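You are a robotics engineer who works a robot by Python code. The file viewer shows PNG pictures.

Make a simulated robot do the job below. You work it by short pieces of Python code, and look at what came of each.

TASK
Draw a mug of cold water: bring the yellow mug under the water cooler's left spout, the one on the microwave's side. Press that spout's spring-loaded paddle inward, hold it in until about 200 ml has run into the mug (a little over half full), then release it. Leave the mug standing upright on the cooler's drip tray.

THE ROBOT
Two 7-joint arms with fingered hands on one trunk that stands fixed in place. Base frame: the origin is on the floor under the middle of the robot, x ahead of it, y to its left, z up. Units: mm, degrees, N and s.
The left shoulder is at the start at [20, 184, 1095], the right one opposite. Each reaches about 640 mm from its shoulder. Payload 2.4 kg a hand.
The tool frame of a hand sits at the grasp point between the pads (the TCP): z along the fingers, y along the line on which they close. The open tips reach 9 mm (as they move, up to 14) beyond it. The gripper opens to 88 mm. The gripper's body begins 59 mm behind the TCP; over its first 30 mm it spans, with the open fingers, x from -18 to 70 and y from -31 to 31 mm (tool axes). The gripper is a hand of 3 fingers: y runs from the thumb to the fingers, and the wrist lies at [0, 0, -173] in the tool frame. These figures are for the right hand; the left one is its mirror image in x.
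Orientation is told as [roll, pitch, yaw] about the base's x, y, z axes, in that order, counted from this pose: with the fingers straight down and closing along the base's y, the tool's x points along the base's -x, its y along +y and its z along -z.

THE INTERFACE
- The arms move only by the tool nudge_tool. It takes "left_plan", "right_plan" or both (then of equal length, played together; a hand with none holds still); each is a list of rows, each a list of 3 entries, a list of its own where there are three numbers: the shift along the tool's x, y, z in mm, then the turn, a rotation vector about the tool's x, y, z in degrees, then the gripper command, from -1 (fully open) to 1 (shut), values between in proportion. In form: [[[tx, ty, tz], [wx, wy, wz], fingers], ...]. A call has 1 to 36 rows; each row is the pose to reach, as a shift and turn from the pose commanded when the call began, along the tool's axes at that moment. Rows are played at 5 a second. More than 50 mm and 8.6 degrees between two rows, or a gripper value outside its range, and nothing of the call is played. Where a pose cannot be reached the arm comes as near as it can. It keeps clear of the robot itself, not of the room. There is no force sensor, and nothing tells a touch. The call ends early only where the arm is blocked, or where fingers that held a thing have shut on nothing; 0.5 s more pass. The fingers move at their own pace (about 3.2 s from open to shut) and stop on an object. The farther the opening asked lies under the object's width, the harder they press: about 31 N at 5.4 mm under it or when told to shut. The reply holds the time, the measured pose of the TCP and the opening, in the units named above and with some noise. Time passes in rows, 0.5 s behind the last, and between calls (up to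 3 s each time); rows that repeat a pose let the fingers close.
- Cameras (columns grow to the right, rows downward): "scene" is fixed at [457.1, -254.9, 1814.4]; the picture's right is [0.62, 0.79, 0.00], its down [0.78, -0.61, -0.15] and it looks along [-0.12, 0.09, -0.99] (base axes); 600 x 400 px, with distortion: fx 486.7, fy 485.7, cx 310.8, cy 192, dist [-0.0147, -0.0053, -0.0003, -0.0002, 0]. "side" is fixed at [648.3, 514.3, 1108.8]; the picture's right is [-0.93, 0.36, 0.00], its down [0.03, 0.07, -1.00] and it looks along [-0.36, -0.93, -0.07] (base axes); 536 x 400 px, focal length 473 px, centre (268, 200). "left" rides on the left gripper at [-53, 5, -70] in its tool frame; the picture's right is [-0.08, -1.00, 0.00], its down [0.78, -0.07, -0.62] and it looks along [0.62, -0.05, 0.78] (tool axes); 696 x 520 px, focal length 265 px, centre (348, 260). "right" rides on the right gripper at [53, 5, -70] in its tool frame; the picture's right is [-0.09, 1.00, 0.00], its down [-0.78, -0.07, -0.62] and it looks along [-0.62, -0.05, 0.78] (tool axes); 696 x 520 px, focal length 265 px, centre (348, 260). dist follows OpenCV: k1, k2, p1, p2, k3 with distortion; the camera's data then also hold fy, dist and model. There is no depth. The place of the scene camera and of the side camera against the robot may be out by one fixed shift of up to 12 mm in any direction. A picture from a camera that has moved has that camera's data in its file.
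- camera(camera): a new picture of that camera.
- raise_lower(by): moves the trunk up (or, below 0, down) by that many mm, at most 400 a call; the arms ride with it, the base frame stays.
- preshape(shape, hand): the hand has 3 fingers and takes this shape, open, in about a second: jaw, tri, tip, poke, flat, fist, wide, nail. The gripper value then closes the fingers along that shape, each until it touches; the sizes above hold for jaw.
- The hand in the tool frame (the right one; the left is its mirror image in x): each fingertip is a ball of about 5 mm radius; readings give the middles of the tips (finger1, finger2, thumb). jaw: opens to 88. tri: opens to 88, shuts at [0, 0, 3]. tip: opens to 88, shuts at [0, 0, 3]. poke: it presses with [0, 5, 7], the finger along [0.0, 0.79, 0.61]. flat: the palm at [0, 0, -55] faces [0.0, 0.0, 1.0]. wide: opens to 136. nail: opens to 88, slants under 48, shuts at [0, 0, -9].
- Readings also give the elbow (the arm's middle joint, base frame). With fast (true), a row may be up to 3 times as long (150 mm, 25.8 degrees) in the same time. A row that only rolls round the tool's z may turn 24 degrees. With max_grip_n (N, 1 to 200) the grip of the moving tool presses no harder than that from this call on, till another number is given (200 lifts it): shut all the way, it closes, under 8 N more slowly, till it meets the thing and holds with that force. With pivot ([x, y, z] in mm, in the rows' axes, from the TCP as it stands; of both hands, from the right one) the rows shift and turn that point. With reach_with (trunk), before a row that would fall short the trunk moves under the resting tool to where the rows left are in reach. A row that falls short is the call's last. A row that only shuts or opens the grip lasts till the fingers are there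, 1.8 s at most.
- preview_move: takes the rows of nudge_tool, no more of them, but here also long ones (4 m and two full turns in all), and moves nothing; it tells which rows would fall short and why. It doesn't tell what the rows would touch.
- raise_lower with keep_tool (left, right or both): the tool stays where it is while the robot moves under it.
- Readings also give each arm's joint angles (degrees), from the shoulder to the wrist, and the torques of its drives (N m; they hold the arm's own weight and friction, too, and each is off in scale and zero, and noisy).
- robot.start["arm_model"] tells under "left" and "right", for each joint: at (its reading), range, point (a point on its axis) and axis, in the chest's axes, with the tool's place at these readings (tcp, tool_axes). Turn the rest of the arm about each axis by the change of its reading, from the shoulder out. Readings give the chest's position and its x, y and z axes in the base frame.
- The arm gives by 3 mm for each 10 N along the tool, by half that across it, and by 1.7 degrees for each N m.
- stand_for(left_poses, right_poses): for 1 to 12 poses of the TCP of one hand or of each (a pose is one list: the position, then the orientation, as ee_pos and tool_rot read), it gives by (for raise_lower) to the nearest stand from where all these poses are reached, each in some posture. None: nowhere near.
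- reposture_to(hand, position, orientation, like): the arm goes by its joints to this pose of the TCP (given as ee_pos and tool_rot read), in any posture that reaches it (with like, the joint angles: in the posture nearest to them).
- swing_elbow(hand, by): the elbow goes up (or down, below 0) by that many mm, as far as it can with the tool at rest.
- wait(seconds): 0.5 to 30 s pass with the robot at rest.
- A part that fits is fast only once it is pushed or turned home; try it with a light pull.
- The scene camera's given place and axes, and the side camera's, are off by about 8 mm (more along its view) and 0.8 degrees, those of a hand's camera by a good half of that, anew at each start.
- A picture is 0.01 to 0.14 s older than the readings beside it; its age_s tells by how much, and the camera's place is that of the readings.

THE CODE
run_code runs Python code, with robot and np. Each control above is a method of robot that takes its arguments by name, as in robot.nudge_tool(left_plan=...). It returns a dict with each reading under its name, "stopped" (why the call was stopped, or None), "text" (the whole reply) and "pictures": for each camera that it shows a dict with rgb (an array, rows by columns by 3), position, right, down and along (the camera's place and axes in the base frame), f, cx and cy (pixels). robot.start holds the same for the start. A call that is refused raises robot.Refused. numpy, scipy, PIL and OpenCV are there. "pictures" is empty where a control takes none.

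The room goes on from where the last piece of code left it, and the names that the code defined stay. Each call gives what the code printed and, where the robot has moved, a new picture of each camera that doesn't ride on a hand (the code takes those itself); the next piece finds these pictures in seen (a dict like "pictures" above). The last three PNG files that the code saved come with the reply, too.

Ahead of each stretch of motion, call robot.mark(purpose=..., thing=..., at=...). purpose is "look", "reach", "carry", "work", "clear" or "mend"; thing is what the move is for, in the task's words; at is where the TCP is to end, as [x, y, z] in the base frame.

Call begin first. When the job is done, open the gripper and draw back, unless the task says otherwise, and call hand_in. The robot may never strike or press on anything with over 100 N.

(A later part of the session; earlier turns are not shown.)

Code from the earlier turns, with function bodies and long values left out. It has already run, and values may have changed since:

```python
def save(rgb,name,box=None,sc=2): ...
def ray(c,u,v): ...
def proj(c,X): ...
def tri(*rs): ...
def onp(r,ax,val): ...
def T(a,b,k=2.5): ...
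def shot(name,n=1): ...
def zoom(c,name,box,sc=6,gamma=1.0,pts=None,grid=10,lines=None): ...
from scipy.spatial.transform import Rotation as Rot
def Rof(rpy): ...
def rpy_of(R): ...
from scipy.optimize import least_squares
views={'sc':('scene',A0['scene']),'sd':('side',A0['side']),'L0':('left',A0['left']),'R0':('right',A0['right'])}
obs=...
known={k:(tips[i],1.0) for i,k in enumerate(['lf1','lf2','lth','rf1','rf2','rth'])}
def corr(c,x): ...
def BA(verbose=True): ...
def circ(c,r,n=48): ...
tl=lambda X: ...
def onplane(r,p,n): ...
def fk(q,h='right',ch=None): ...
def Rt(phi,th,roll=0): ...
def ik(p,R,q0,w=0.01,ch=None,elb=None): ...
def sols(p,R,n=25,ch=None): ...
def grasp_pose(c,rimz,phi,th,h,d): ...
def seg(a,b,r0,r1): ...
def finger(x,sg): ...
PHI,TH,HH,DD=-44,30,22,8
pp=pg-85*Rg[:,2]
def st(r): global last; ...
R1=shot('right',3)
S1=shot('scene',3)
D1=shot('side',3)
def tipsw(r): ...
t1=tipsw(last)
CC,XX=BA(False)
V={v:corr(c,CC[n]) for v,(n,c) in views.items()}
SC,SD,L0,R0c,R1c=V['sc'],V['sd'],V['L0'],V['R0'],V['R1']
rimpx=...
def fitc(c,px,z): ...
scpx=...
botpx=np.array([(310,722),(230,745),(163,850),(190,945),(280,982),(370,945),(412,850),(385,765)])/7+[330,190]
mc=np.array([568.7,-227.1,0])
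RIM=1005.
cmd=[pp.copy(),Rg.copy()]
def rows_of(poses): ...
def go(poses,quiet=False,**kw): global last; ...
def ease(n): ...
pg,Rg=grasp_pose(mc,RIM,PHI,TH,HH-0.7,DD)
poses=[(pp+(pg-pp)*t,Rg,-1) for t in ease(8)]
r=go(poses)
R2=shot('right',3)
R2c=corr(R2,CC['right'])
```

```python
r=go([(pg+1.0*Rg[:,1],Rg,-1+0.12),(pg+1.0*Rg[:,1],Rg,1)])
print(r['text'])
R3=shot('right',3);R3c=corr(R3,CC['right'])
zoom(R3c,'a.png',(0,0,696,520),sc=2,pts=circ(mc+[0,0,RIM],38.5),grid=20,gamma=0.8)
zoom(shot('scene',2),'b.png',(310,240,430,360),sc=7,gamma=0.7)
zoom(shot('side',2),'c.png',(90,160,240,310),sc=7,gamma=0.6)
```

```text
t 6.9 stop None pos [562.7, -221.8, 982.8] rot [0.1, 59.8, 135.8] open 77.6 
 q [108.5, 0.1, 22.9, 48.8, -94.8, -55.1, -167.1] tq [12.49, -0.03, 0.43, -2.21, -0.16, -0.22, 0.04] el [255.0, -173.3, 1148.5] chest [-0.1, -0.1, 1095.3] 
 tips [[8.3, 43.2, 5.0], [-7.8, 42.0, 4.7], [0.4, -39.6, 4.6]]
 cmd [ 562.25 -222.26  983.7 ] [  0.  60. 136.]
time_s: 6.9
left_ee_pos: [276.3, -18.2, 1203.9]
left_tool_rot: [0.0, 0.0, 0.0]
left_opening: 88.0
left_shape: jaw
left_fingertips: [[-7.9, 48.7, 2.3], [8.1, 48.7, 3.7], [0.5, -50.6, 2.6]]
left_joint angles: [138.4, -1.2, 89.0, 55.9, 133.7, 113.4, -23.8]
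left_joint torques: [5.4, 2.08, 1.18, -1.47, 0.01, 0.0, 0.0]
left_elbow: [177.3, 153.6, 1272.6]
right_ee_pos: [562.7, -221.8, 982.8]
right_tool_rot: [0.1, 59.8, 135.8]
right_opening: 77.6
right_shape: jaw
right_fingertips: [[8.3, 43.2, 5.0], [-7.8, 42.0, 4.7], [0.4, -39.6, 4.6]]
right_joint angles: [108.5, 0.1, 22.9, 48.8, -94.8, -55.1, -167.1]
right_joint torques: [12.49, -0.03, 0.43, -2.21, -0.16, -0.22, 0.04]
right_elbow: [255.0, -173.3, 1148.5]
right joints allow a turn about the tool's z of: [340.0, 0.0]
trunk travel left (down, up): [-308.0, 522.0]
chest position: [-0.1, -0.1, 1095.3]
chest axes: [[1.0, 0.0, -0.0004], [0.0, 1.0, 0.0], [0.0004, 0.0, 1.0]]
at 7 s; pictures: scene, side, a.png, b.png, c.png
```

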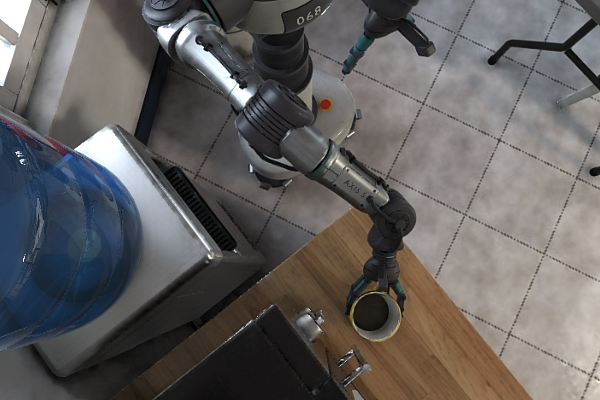

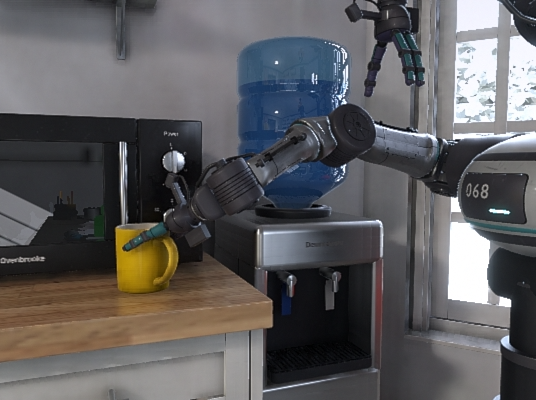

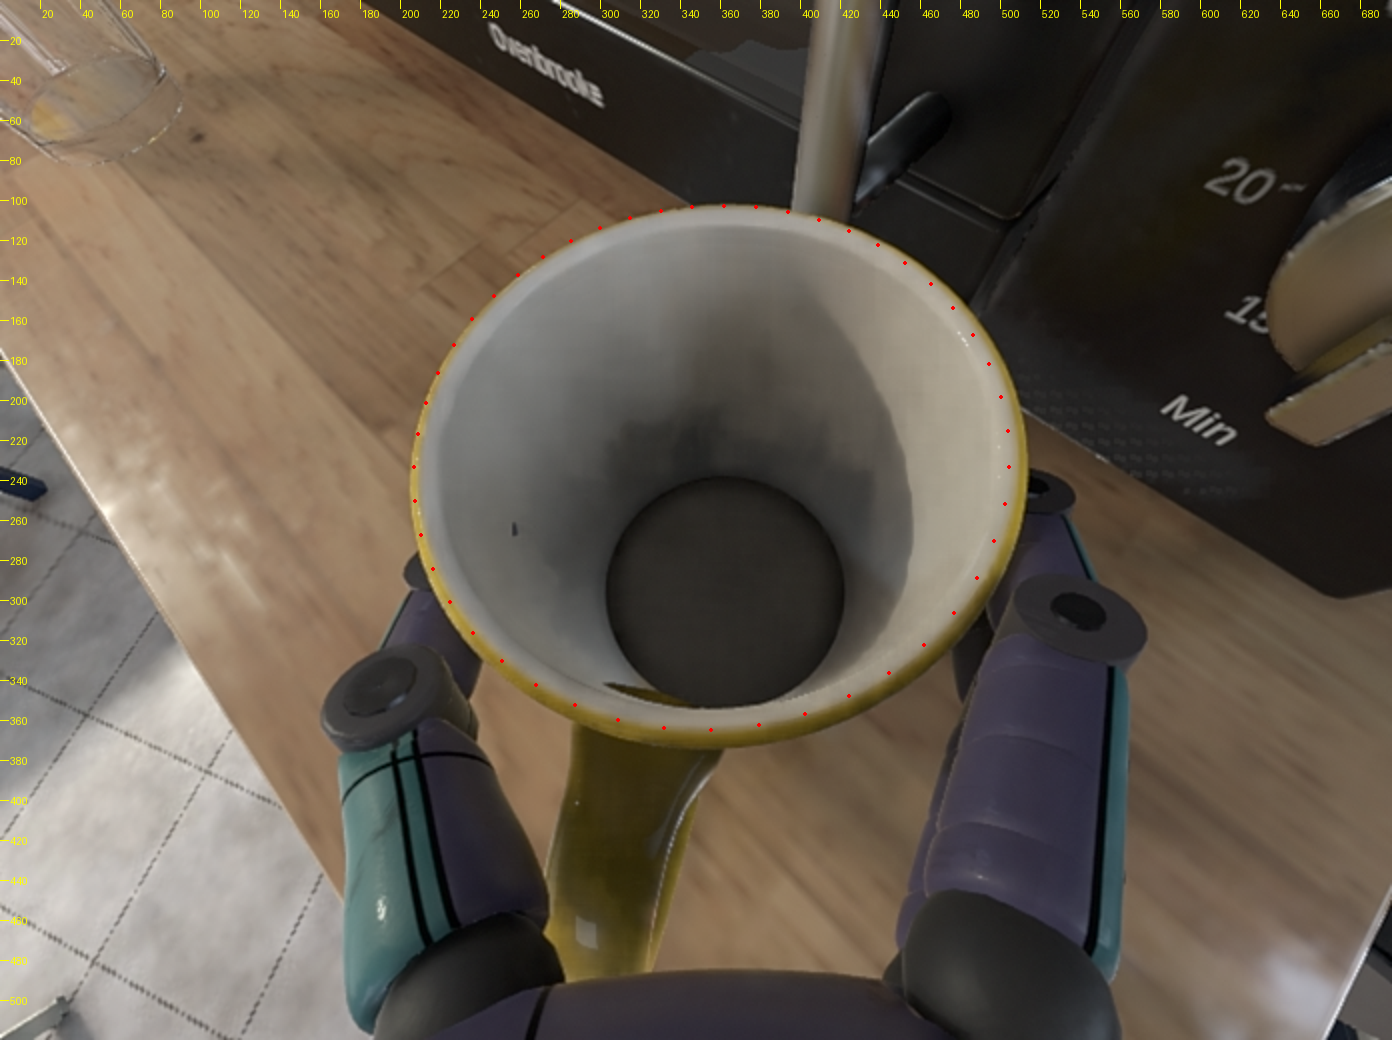

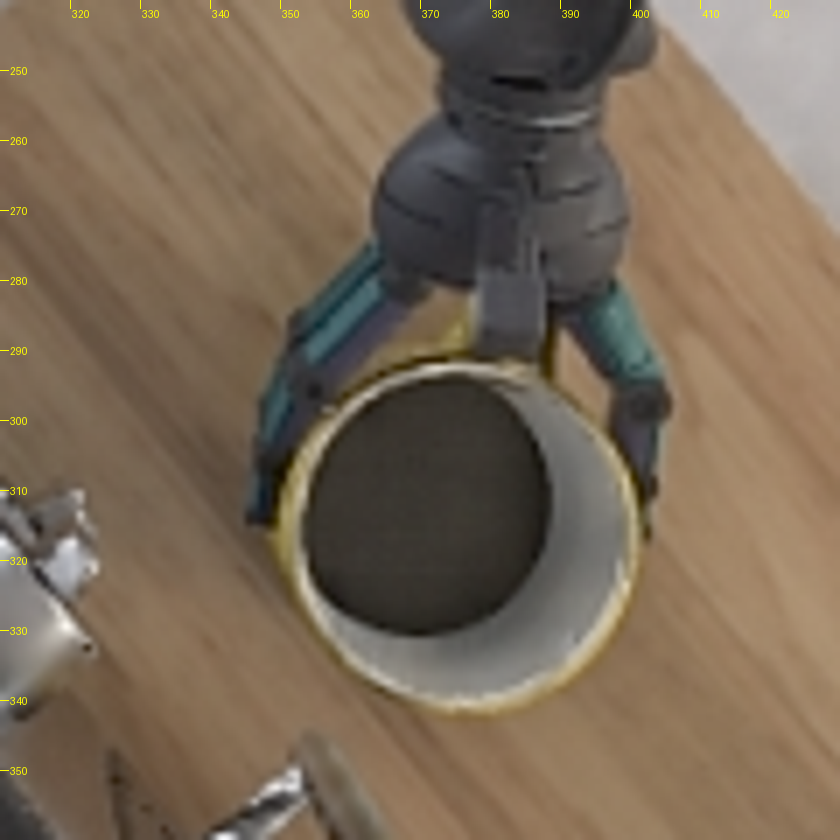

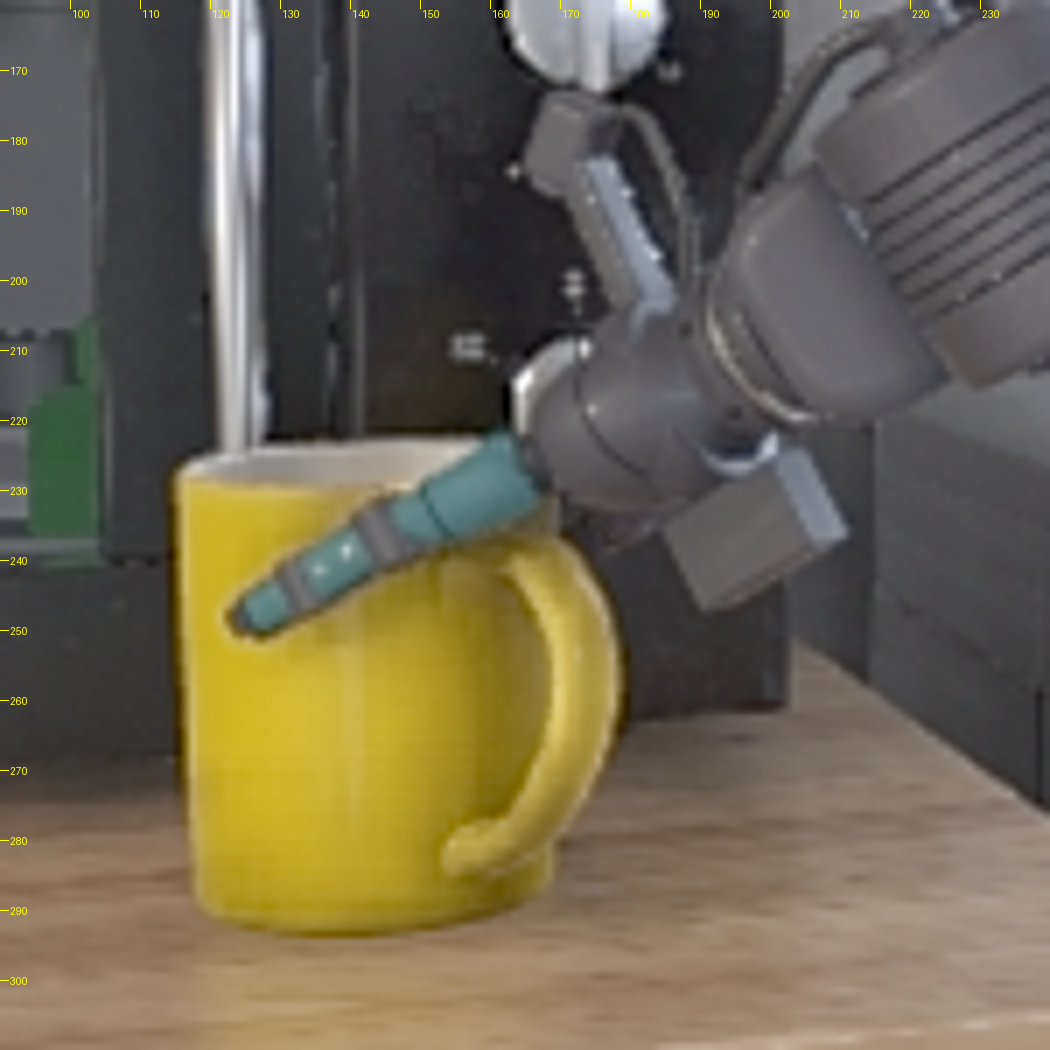

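```python
from scipy.interpolate import PchipInterpolator,CubicSpline
def path(W,n,g=1,prof=None):
    W=np.array(W,float); d=np.r_[0,np.cumsum(np.linalg.norm(np.diff(W[:,:3],axis=0),axis=1))]
    f=PchipInterpolator(d/d[-1],W)
    return [(w[:3],Rt(w[3],w[4]),g) for w in f(ease(n) if prof is None else prof)]
def ymask(c):
    a=np.asarray(c['rgb'],float); return (a[...,0]+a[...,1])/2*0.42>a[...,2]
p=cmd[0]
lift=path([[*p,-44,30],[p[0]-3,p[1],p[2]+16,-44.3,30],[p[0]-15,p[1]+1,p[2]+28,-45,30]],4)
W=[[p[0]-15,p[1]+1,p[2]+28,-45,30],[470,-218,1018,-50,30],[385,-228,1016,-58,30],[325,-255,985,-67,30],[285,-285,895,-78,30],[245,-305,800,-87,30],[233,-335,765,-90,30]]
carry=path(W,22)
q=np.array(last['right_joint angles'])
for a,R,g in lift+carry:
    q,e=ik(a,R,q,w=0.05); print(a.round(),q.round(),round(e,1),fk(q)[2][3].round())
print(robot.preview_move(right_plan=rows_of(lift+carry))['text'])
```

```text
[ 562. -222.  989.] [ 109.    0.   23.   49.  -95.  -55. -167.] 0.0 [ 254. -176. 1152.]
[ 559. -222. 1000.] [ 112.    1.   23.   51.  -94.  -56. -168.] 0.0 [ 251. -177. 1161.]
[ 552. -222. 1009.] [ 115.    1.   23.   56.  -94.  -57. -166.] 0.0 [ 247. -179. 1174.]
[ 547. -221. 1012.] [ 116.    1.   23.   59.  -95.  -57. -164.] 0.0 [ 245. -180. 1180.]
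[ 545. -221. 1012.] [ 117.    2.   23.   60.  -95.  -57. -164.] 0.0 [ 244. -180. 1183.]
[ 537. -220. 1013.] [ 119.    2.   23.   64.  -95.  -58. -161.] 0.0 [ 241. -181. 1190.]
[ 525. -219. 1014.] [ 122.    2.   22.   69.  -96.  -59. -157.] 0.0 [ 236. -182. 1201.]
[ 508. -218. 1016.] [ 125.    2.   22.   76.  -97.  -60. -153.] 0.0 [ 229. -183. 1214.]
[ 487. -218. 1018.] [ 129.    2.   22.   84.  -97.  -62. -148.] 0.0 [ 221. -184. 1227.]
[ 463. -218. 1018.] [ 133.    2.   22.   92.  -97.  -64. -142.] 0.0 [ 212. -184. 1241.]
[ 434. -220. 1018.] [ 137.    2.   22.  100.  -96.  -66. -137.] 0.0 [ 201. -184. 1253.]
[ 403. -225. 1017.] [ 140.    2.   22.  109.  -95.  -69. -131.] 0.0 [ 191. -185. 1264.]
[ 373. -231. 1014.] [ 143.    3.   22.  116.  -93.  -71. -125.] 0.0 [ 183. -185. 1272.]
[ 342. -245.  999.] [ 143.    3.   21.  123.  -92.  -72. -117.] 0.0 [ 183. -187. 1273.]
[ 320. -258.  979.] [ 140.    3.   19.  126.  -93.  -72. -109.] 0.0 [ 191. -187. 1264.]
[ 305. -269.  950.] [ 134.    2.   17.  127.  -94.  -73. -101.] 0.0 [ 208. -187. 1245.]
[ 294. -279.  917.] [127.   2.  14. 125. -96. -72. -94.] 0.0 [ 227. -186. 1218.]
[ 281. -287.  887.] [119.   2.  13. 123. -97. -72. -89.] 0.0 [ 241. -187. 1191.]
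[ 269. -292.  858.] [112.   2.  11. 120. -98. -72. -84.] 0.0 [ 251. -187. 1163.]
[ 258. -296.  832.] [106.   2.  11. 117. -98. -72. -80.] 0.0 [ 257. -188. 1137.]
[ 249. -302.  810.] [101.   3.  10. 113. -99. -71. -78.] 0.0 [ 260. -190. 1115.]
[ 243. -308.  793.] [ 97.   3.   9. 110. -99. -71. -77.] 0.0 [ 260. -194. 1098.]
[ 238. -318.  781.] [  94.    5.    7.  108. -100.  -69.  -76.] 0.0 [ 260. -200. 1086.]
[ 235. -327.  772.] [  92.    6.    6.  106. -101.  -69.  -76.] 0.0 [ 259. -205. 1078.]
[ 234. -333.  767.] [  91.    6.    6.  105. -102.  -68.  -76.] 0.0 [ 258. -208. 1073.]
[ 233. -335.  765.] [  90.    7.    5.  104. -102.  -68.  -76.] 0.0 [ 258. -209. 1071.]
every row is in reach
right fingertips at the last pose, as now bent (base frame): [[190.0, -343.0, 769.0], [191.0, -335.0, 756.0], [273.0, -339.0, 762.0]]
at 7 s; pictures: scene, side
```

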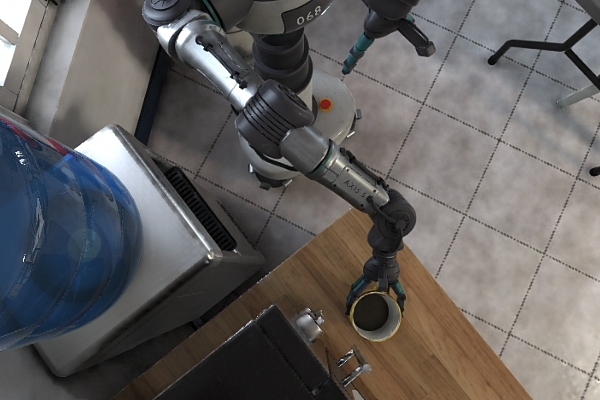

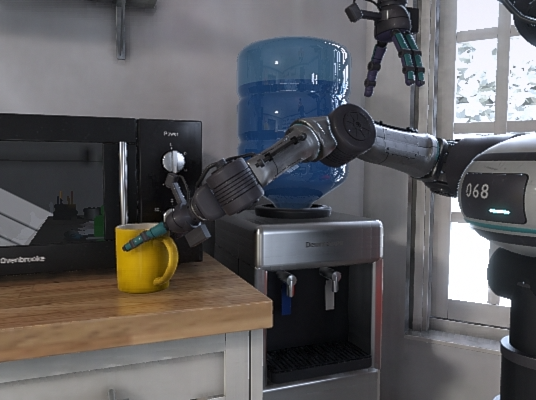

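```python
robot.mark(purpose='carry',thing='yellow mug',at=[233,-335,765])
r=go(lift)
R4=shot('right',1);R4c=corr(R4,CC['right'])
zoom(R4c,'a.png',(0,0,696,520),sc=2,grid=20,gamma=0.8)
```

```text
t 8.3 stop None pos [546.8, -221.3, 1009.1] rot [0.3, 59.6, 135.3] open 75.9 
 q [116.6, 1.3, 22.5, 58.8, -94.0, -56.8, -164.5] tq [12.62, 0.13, 0.69, -3.17, -0.42, -0.21, 0.02] el [245.5, -181.3, 1178.8] chest [0.1, -0.2, 1095.3] 
 tips [[8.3, 43.2, 5.0], [-7.8, 40.1, 6.2], [0.4, -39.3, 5.0]]
 cmd [ 547.25 -221.26 1011.7 ] [  0.  60. 135.]
at 8 s; pictures: scene, side, a.png
```

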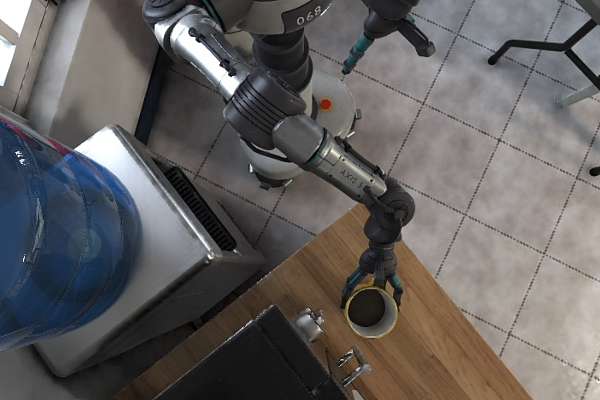

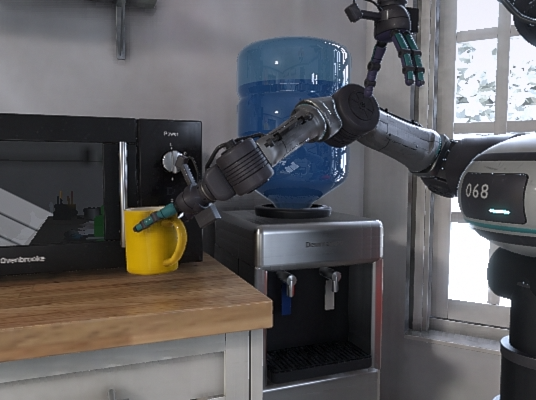

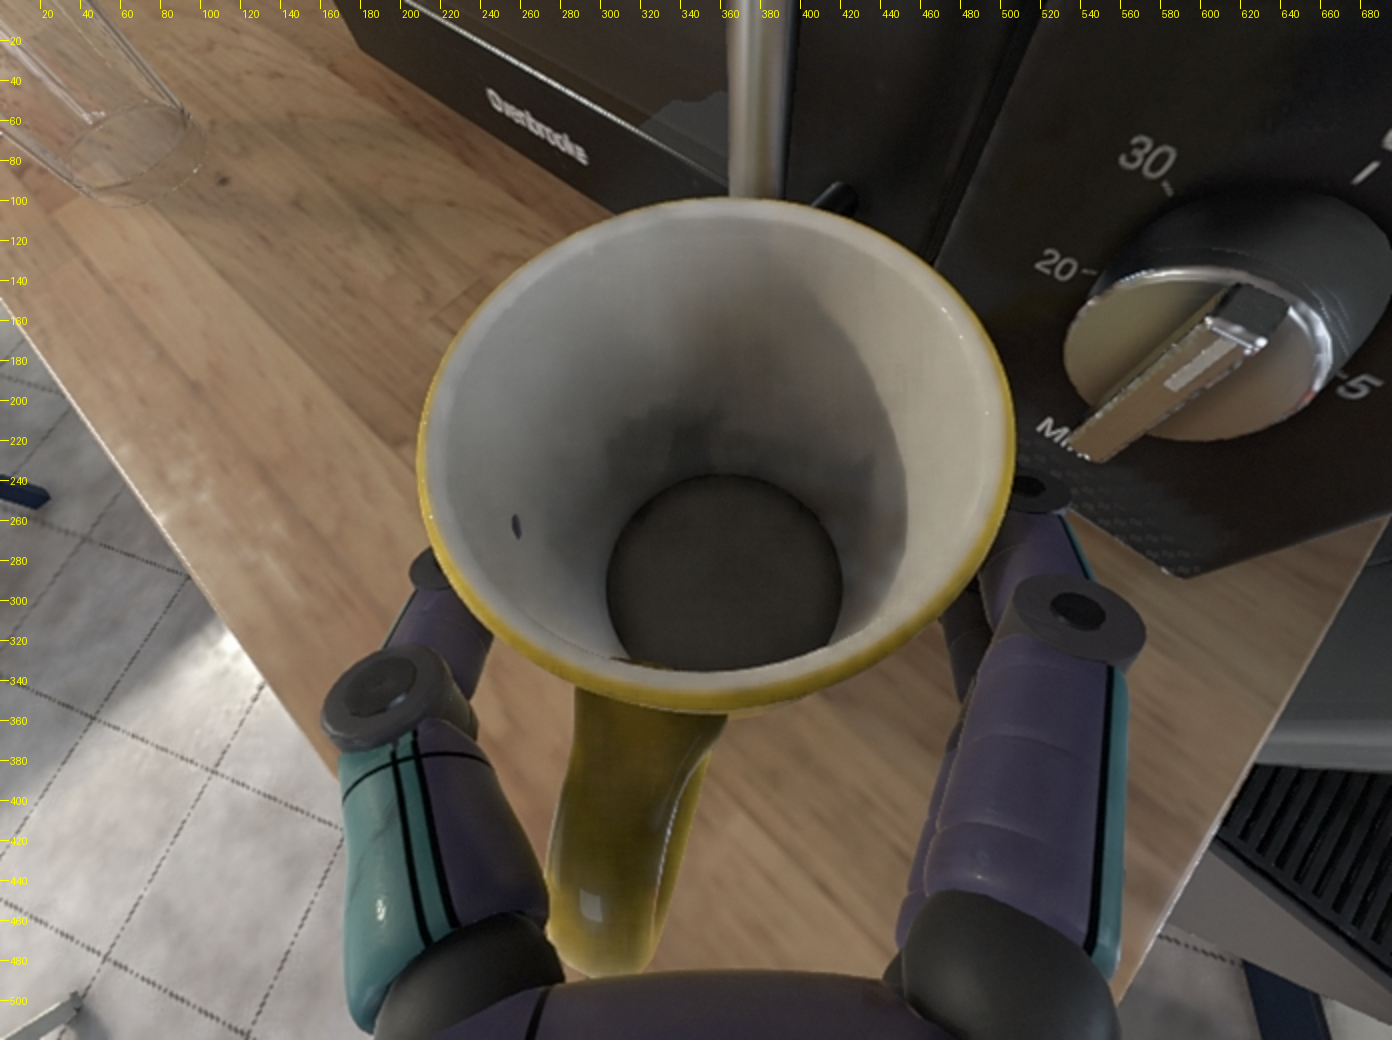

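```python
import time
def rimv(c):
    a=np.asarray(c['rgb'],float); col=a[300:390,385:392].mean(1); y=(col[:,0]+col[:,1])/2-col[:,2]
    w=np.clip(y-45,0,None); return round(float(300+(w*np.arange(90)).sum()/w.sum()),2)
print(rimv(R2),rimv(R3),rimv(R4))
t0=time.time()
for i in range(8):
    c=shot('right'); print(round(time.time()-t0,2),rimv(c),{k:v for k,v in c['reply'].items() if k!='pictures'},c['age_s'])
R5=c;R5c=corr(c,CC['right'])
zoom(R5c,'a.png',(0,0,696,520),sc=2,grid=20,gamma=0.8)
zoom(shot('scene',1),'b.png',(310,240,430,360),sc=7,gamma=0.7)
zoom(shot('side',1),'c.png',(90,140,240,290),sc=7,gamma=0.6)
```

```text
365.23 364.78 344.75
0.7 344.78 {'stopped': None, 'text': 'taken', 'taken': ''} 0.05
1.14 344.76 {'stopped': None, 'text': 'taken', 'taken': ''} 0.05
1.49 344.76 {'stopped': None, 'text': 'taken', 'taken': ''} 0.05
1.85 344.76 {'stopped': None, 'text': 'taken', 'taken': ''} 0.05
2.71 344.7 {'stopped': None, 'text': 'taken', 'taken': ''} 0.05
3.59 344.72 {'stopped': None, 'text': 'taken', 'taken': ''} 0.05
3.95 344.76 {'stopped': None, 'text': 'taken', 'taken': ''} 0.05
4.33 344.67 {'stopped': None, 'text': 'taken', 'taken': ''} 0.05
at 8 s; pictures: a.png, b.png, c.png
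```

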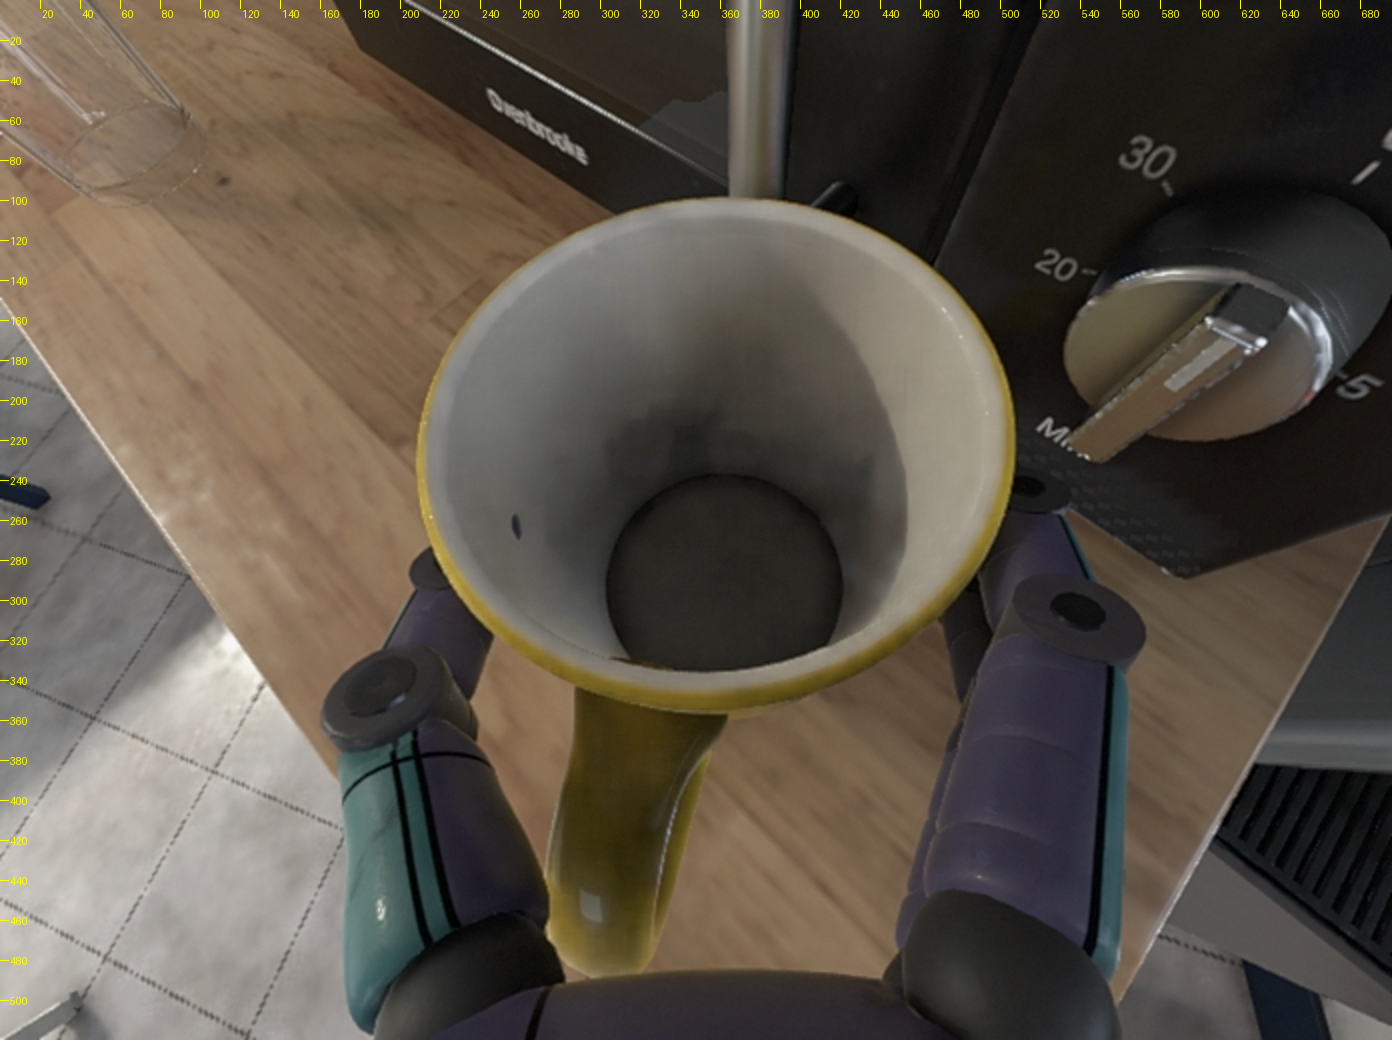

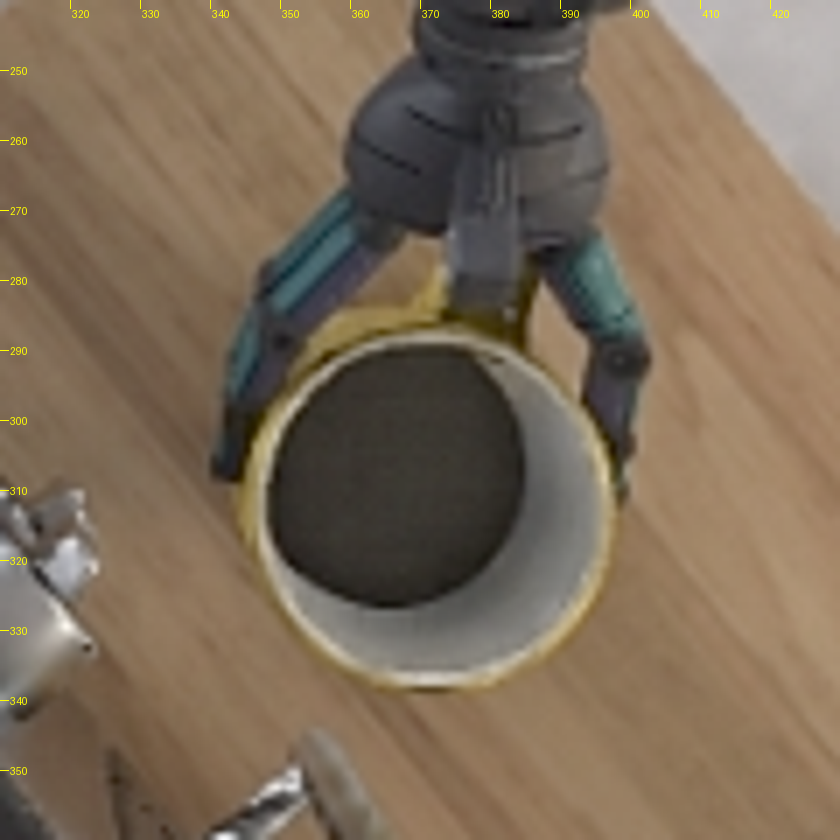

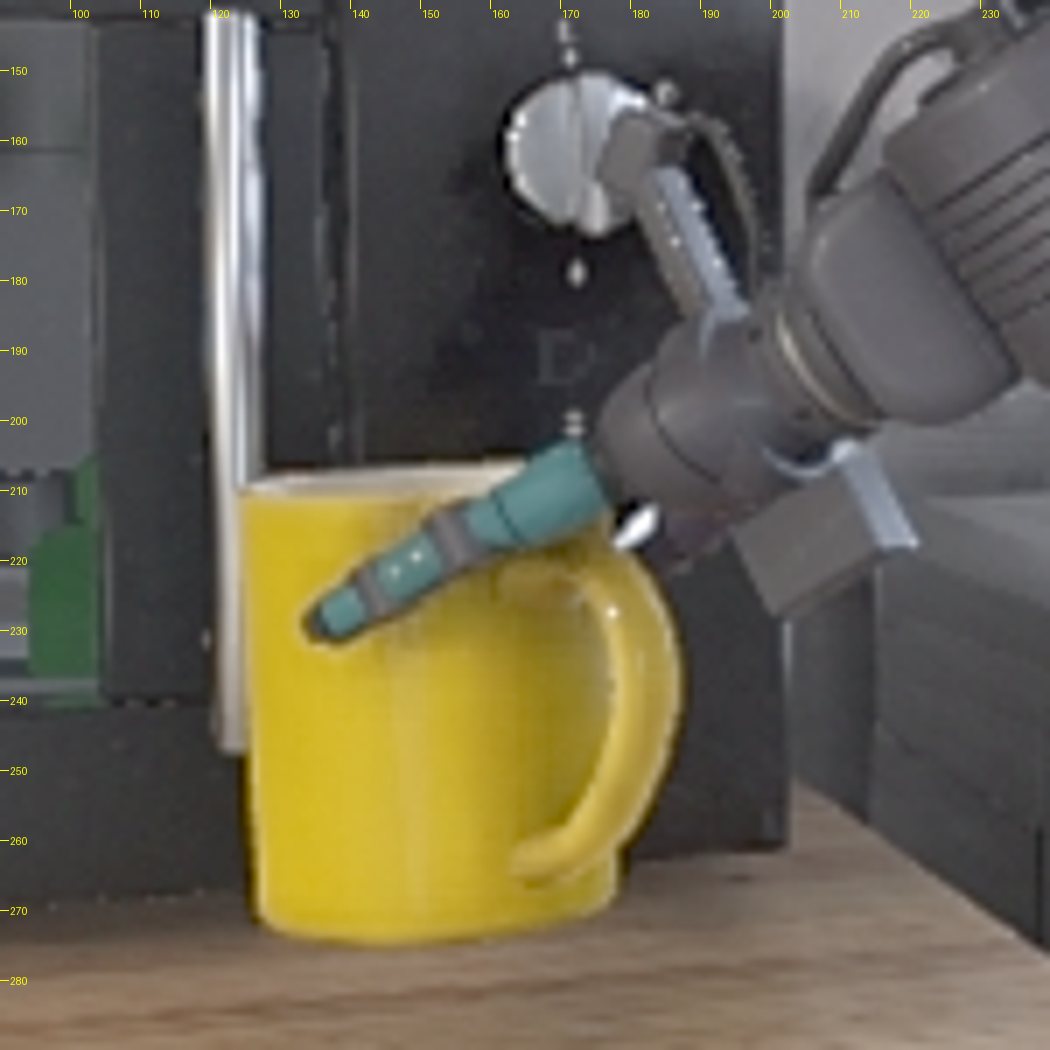

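```python
r=robot.wait(seconds=1.0);st(r)
R5=shot('right');print(rimv(R5))
```

```text
t 9.3 stop None pos [546.6, -221.3, 1009.2] rot [0.3, 59.6, 135.3] open 75.9 
 q [116.7, 1.3, 22.5, 58.9, -94.0, -56.8, -164.4] tq [13.14, 0.31, 0.68, -2.81, -0.4, -0.2, -0.02] el [245.5, -181.3, 1178.8] chest [0.1, -0.2, 1095.3] 
 tips [[8.3, 43.2, 5.0], [-7.8, 40.1, 6.2], [0.4, -39.3, 5.0]]
344.78
at 9 s; pictures: scene, side
```

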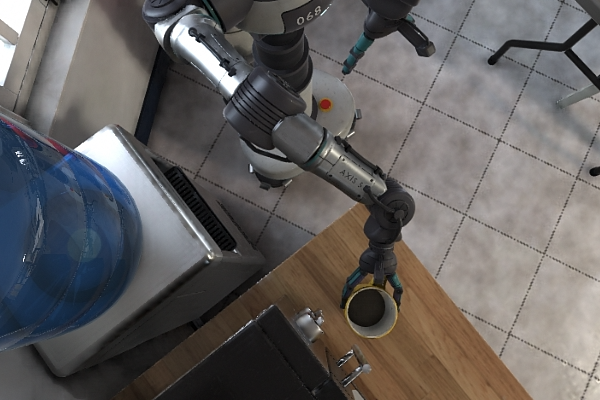

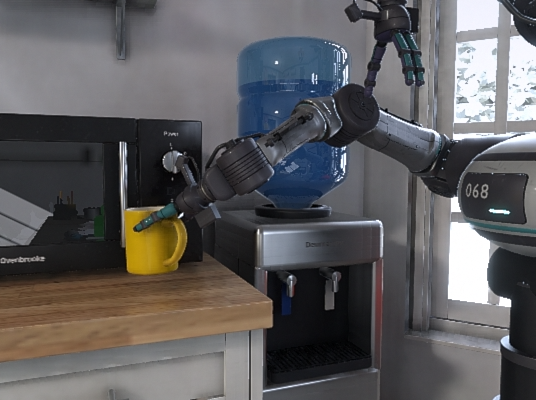

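```python
from scipy.ndimage import map_coordinates,gaussian_filter
def edgepts(img,uv,sign,rng_=9):
    cen=uv.mean(0);out=[]
    for p in uv:
        d=(p-cen)/np.linalg.norm(p-cen); t=np.arange(-rng_,rng_,0.25); P=p+t[:,None]*d
        v=map_coordinates(img,[P[:,1]-.5,P[:,0]-.5],order=1); g=np.gradient(v)*sign; out.append([*P[g.argmax()],g.max()])
    return np.array(out)
def mugframe(a):
    return np.array(a[:3]),Rot.from_rotvec(np.radians([a[3],a[4],0])).as_matrix()
def mcirc(a,depth,r,n=60):
    o,R=mugframe(a); return o+circ([0,0,-depth],r,n)@R.T
def cres(c,a,depth,r,px):
    o,R=mugframe(a); X=np.array([onplane(ray(c,*uv[:2]),o-depth*R[:,2],R[:,2]) for uv in px]); L=(X-o)@R
    return (np.linalg.norm(L[:,:2],axis=1)-r)*c['f']/np.linalg.norm(X-c['position'],axis=1)
def feats(c,a,dims):
    im=np.asarray(c['rgb'],float)
    blue=gaussian_filter(im[...,2],0.7); gray=gaussian_filter(im.mean(2),0.8)
    e1=edgepts(blue,proj(c,mcirc(a,0,dims[0])),-1,8)
    uv=proj(c,mcirc(a,dims[1],dims[2])); e2=edgepts(np.log(gray+5),uv,1,6); e2=e2[uv[:,1]<315]
    e1=e1[e1[:,1]>120]
    return e1,e2
a2=[568.7,-227.1,1005,0,0];dims=[39,86,33.5]
for it in range(3):
    e1,e2=feats(R2c,a2,dims)
    f=lambda z:np.r_[cres(R2c,[z[0],z[1],1005,0,0],0,z[2],e1),cres(R2c,[z[0],z[1],1005,0,0],z[3],z[4],e2)]
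    o=least_squares(f,[*a2[:2],*dims],loss='soft_l1');a2[:2]=o.x[:2];dims=o.x[2:]
print(a2,dims,o.fun.std())
def fitmug(c,a,bottom=True):
    a=np.array(a,float)
    for it in range(3):
        e1,e2=feats(c,a,dims)
        o=least_squares(lambda z:np.r_[cres(c,z,0,dims[0],e1),cres(c,z,dims[1],dims[2],e2) if bottom else []],a,loss='soft_l1');a=o.x
    return a,o.fun.std()
a3,e=fitmug(R3c,a2);print(a3,e)
R5c=corr(R5,CC['right'])
a5,e=fitmug(R5c,[554.5,-229,1031,1,1]);print(a5,e)
zoom(R2c,'a.png',(180,80,540,400),sc=3,pts=np.r_[mcirc(a2,0,dims[0]),mcirc(a2,dims[1],dims[2]),mcirc(a2,2.3,36.8)],grid=20,gamma=0.8)
zoom(R5c,'b.png',(180,80,540,400),sc=3,pts=np.r_[mcirc(a5,0,dims[0]),mcirc(a5,dims[1],dims[2])],grid=20,gamma=0.8)
```

```text
[np.float64(569.29663644731), np.float64(-227.64827514186155), 1005, 0, 0] [39.78 90.63 34.94] 1.4592410834676013
[ 569.02 -228.36 1003.24    0.02    0.11] 1.5782470099382895
[ 556.7  -231.35 1030.37    1.01    1.17] 1.9126019819667381
at 9 s; pictures: a.png, b.png
```

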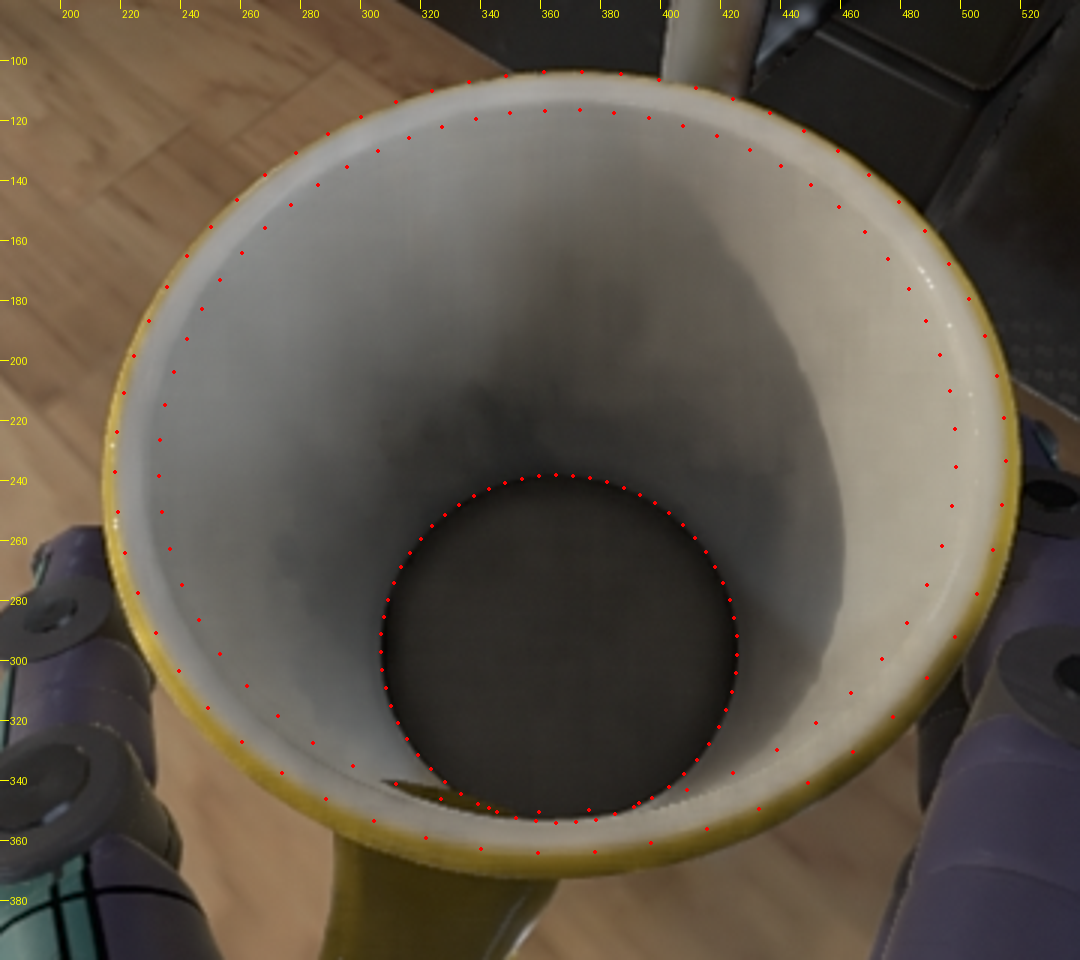

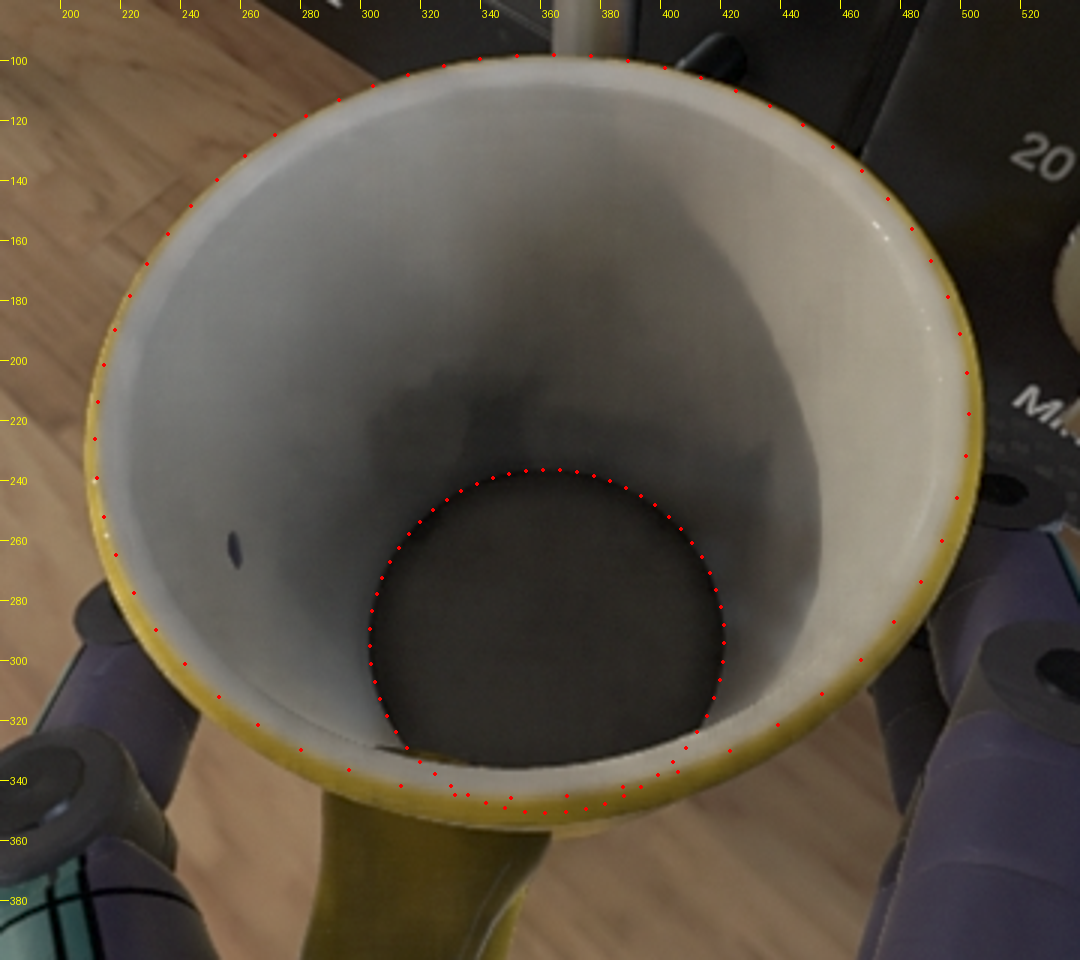

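```python
p=cmd[0]
W=[[*p,-45,30],[470,-218,1019,-50,29],[385,-226,1018,-58,28.5],[323,-252,987,-67,28.5],[285,-282,895,-78,28.5],[247,-305,805,-87,28.5],[233,-345,768,-90,28.5]]
carry=path(W,23)
robot.mark(purpose='carry',thing='yellow mug',at=[233,-345,768])
r=go(carry)
R6=shot('right',3);R6c=corr(R6,CC['right']);print(rimv(R6))
pts=np.array([XX[k] for k in('pbl','pbr','wbl','wbr','spl','spr','trayBR')])
zoom(R6c,'a.png',(0,0,696,520),sc=2,grid=20,gamma=0.6,pts=pts)
D6=shot('side',3);L6=shot('left',3)
zoom(corr(D6,CC['side']),'b.png',(250,230,420,400),sc=7,gamma=0.6,pts=np.r_[pts,tipsw(last)])
zoom(corr(L6,CC['left']),'c.png',(460,50,680,250),sc=5,gamma=0.6,pts=np.r_[pts,tipsw(last)])
```

```text
t 14.2 stop None pos [232.6, -344.4, 767.5] rot [0.0, 61.4, 90.2] open 75.8 
 q [90.8, 6.8, 3.9, 104.7, -102.8, -67.8, -75.5] tq [9.68, 0.49, -0.74, -0.19, 0.15, -0.57, -0.05] el [256.8, -210.9, 1069.5] chest [-0.1, -0.3, 1094.9] 
 tips [[8.3, 43.2, 5.0], [-7.7, 41.4, 6.3], [0.4, -39.3, 5.0]]
 cmd [ 233. -345.  768.] [ 0.  61.5 90. ]
344.4
at 14 s; pictures: scene, side, a.png, b.png, c.png
```

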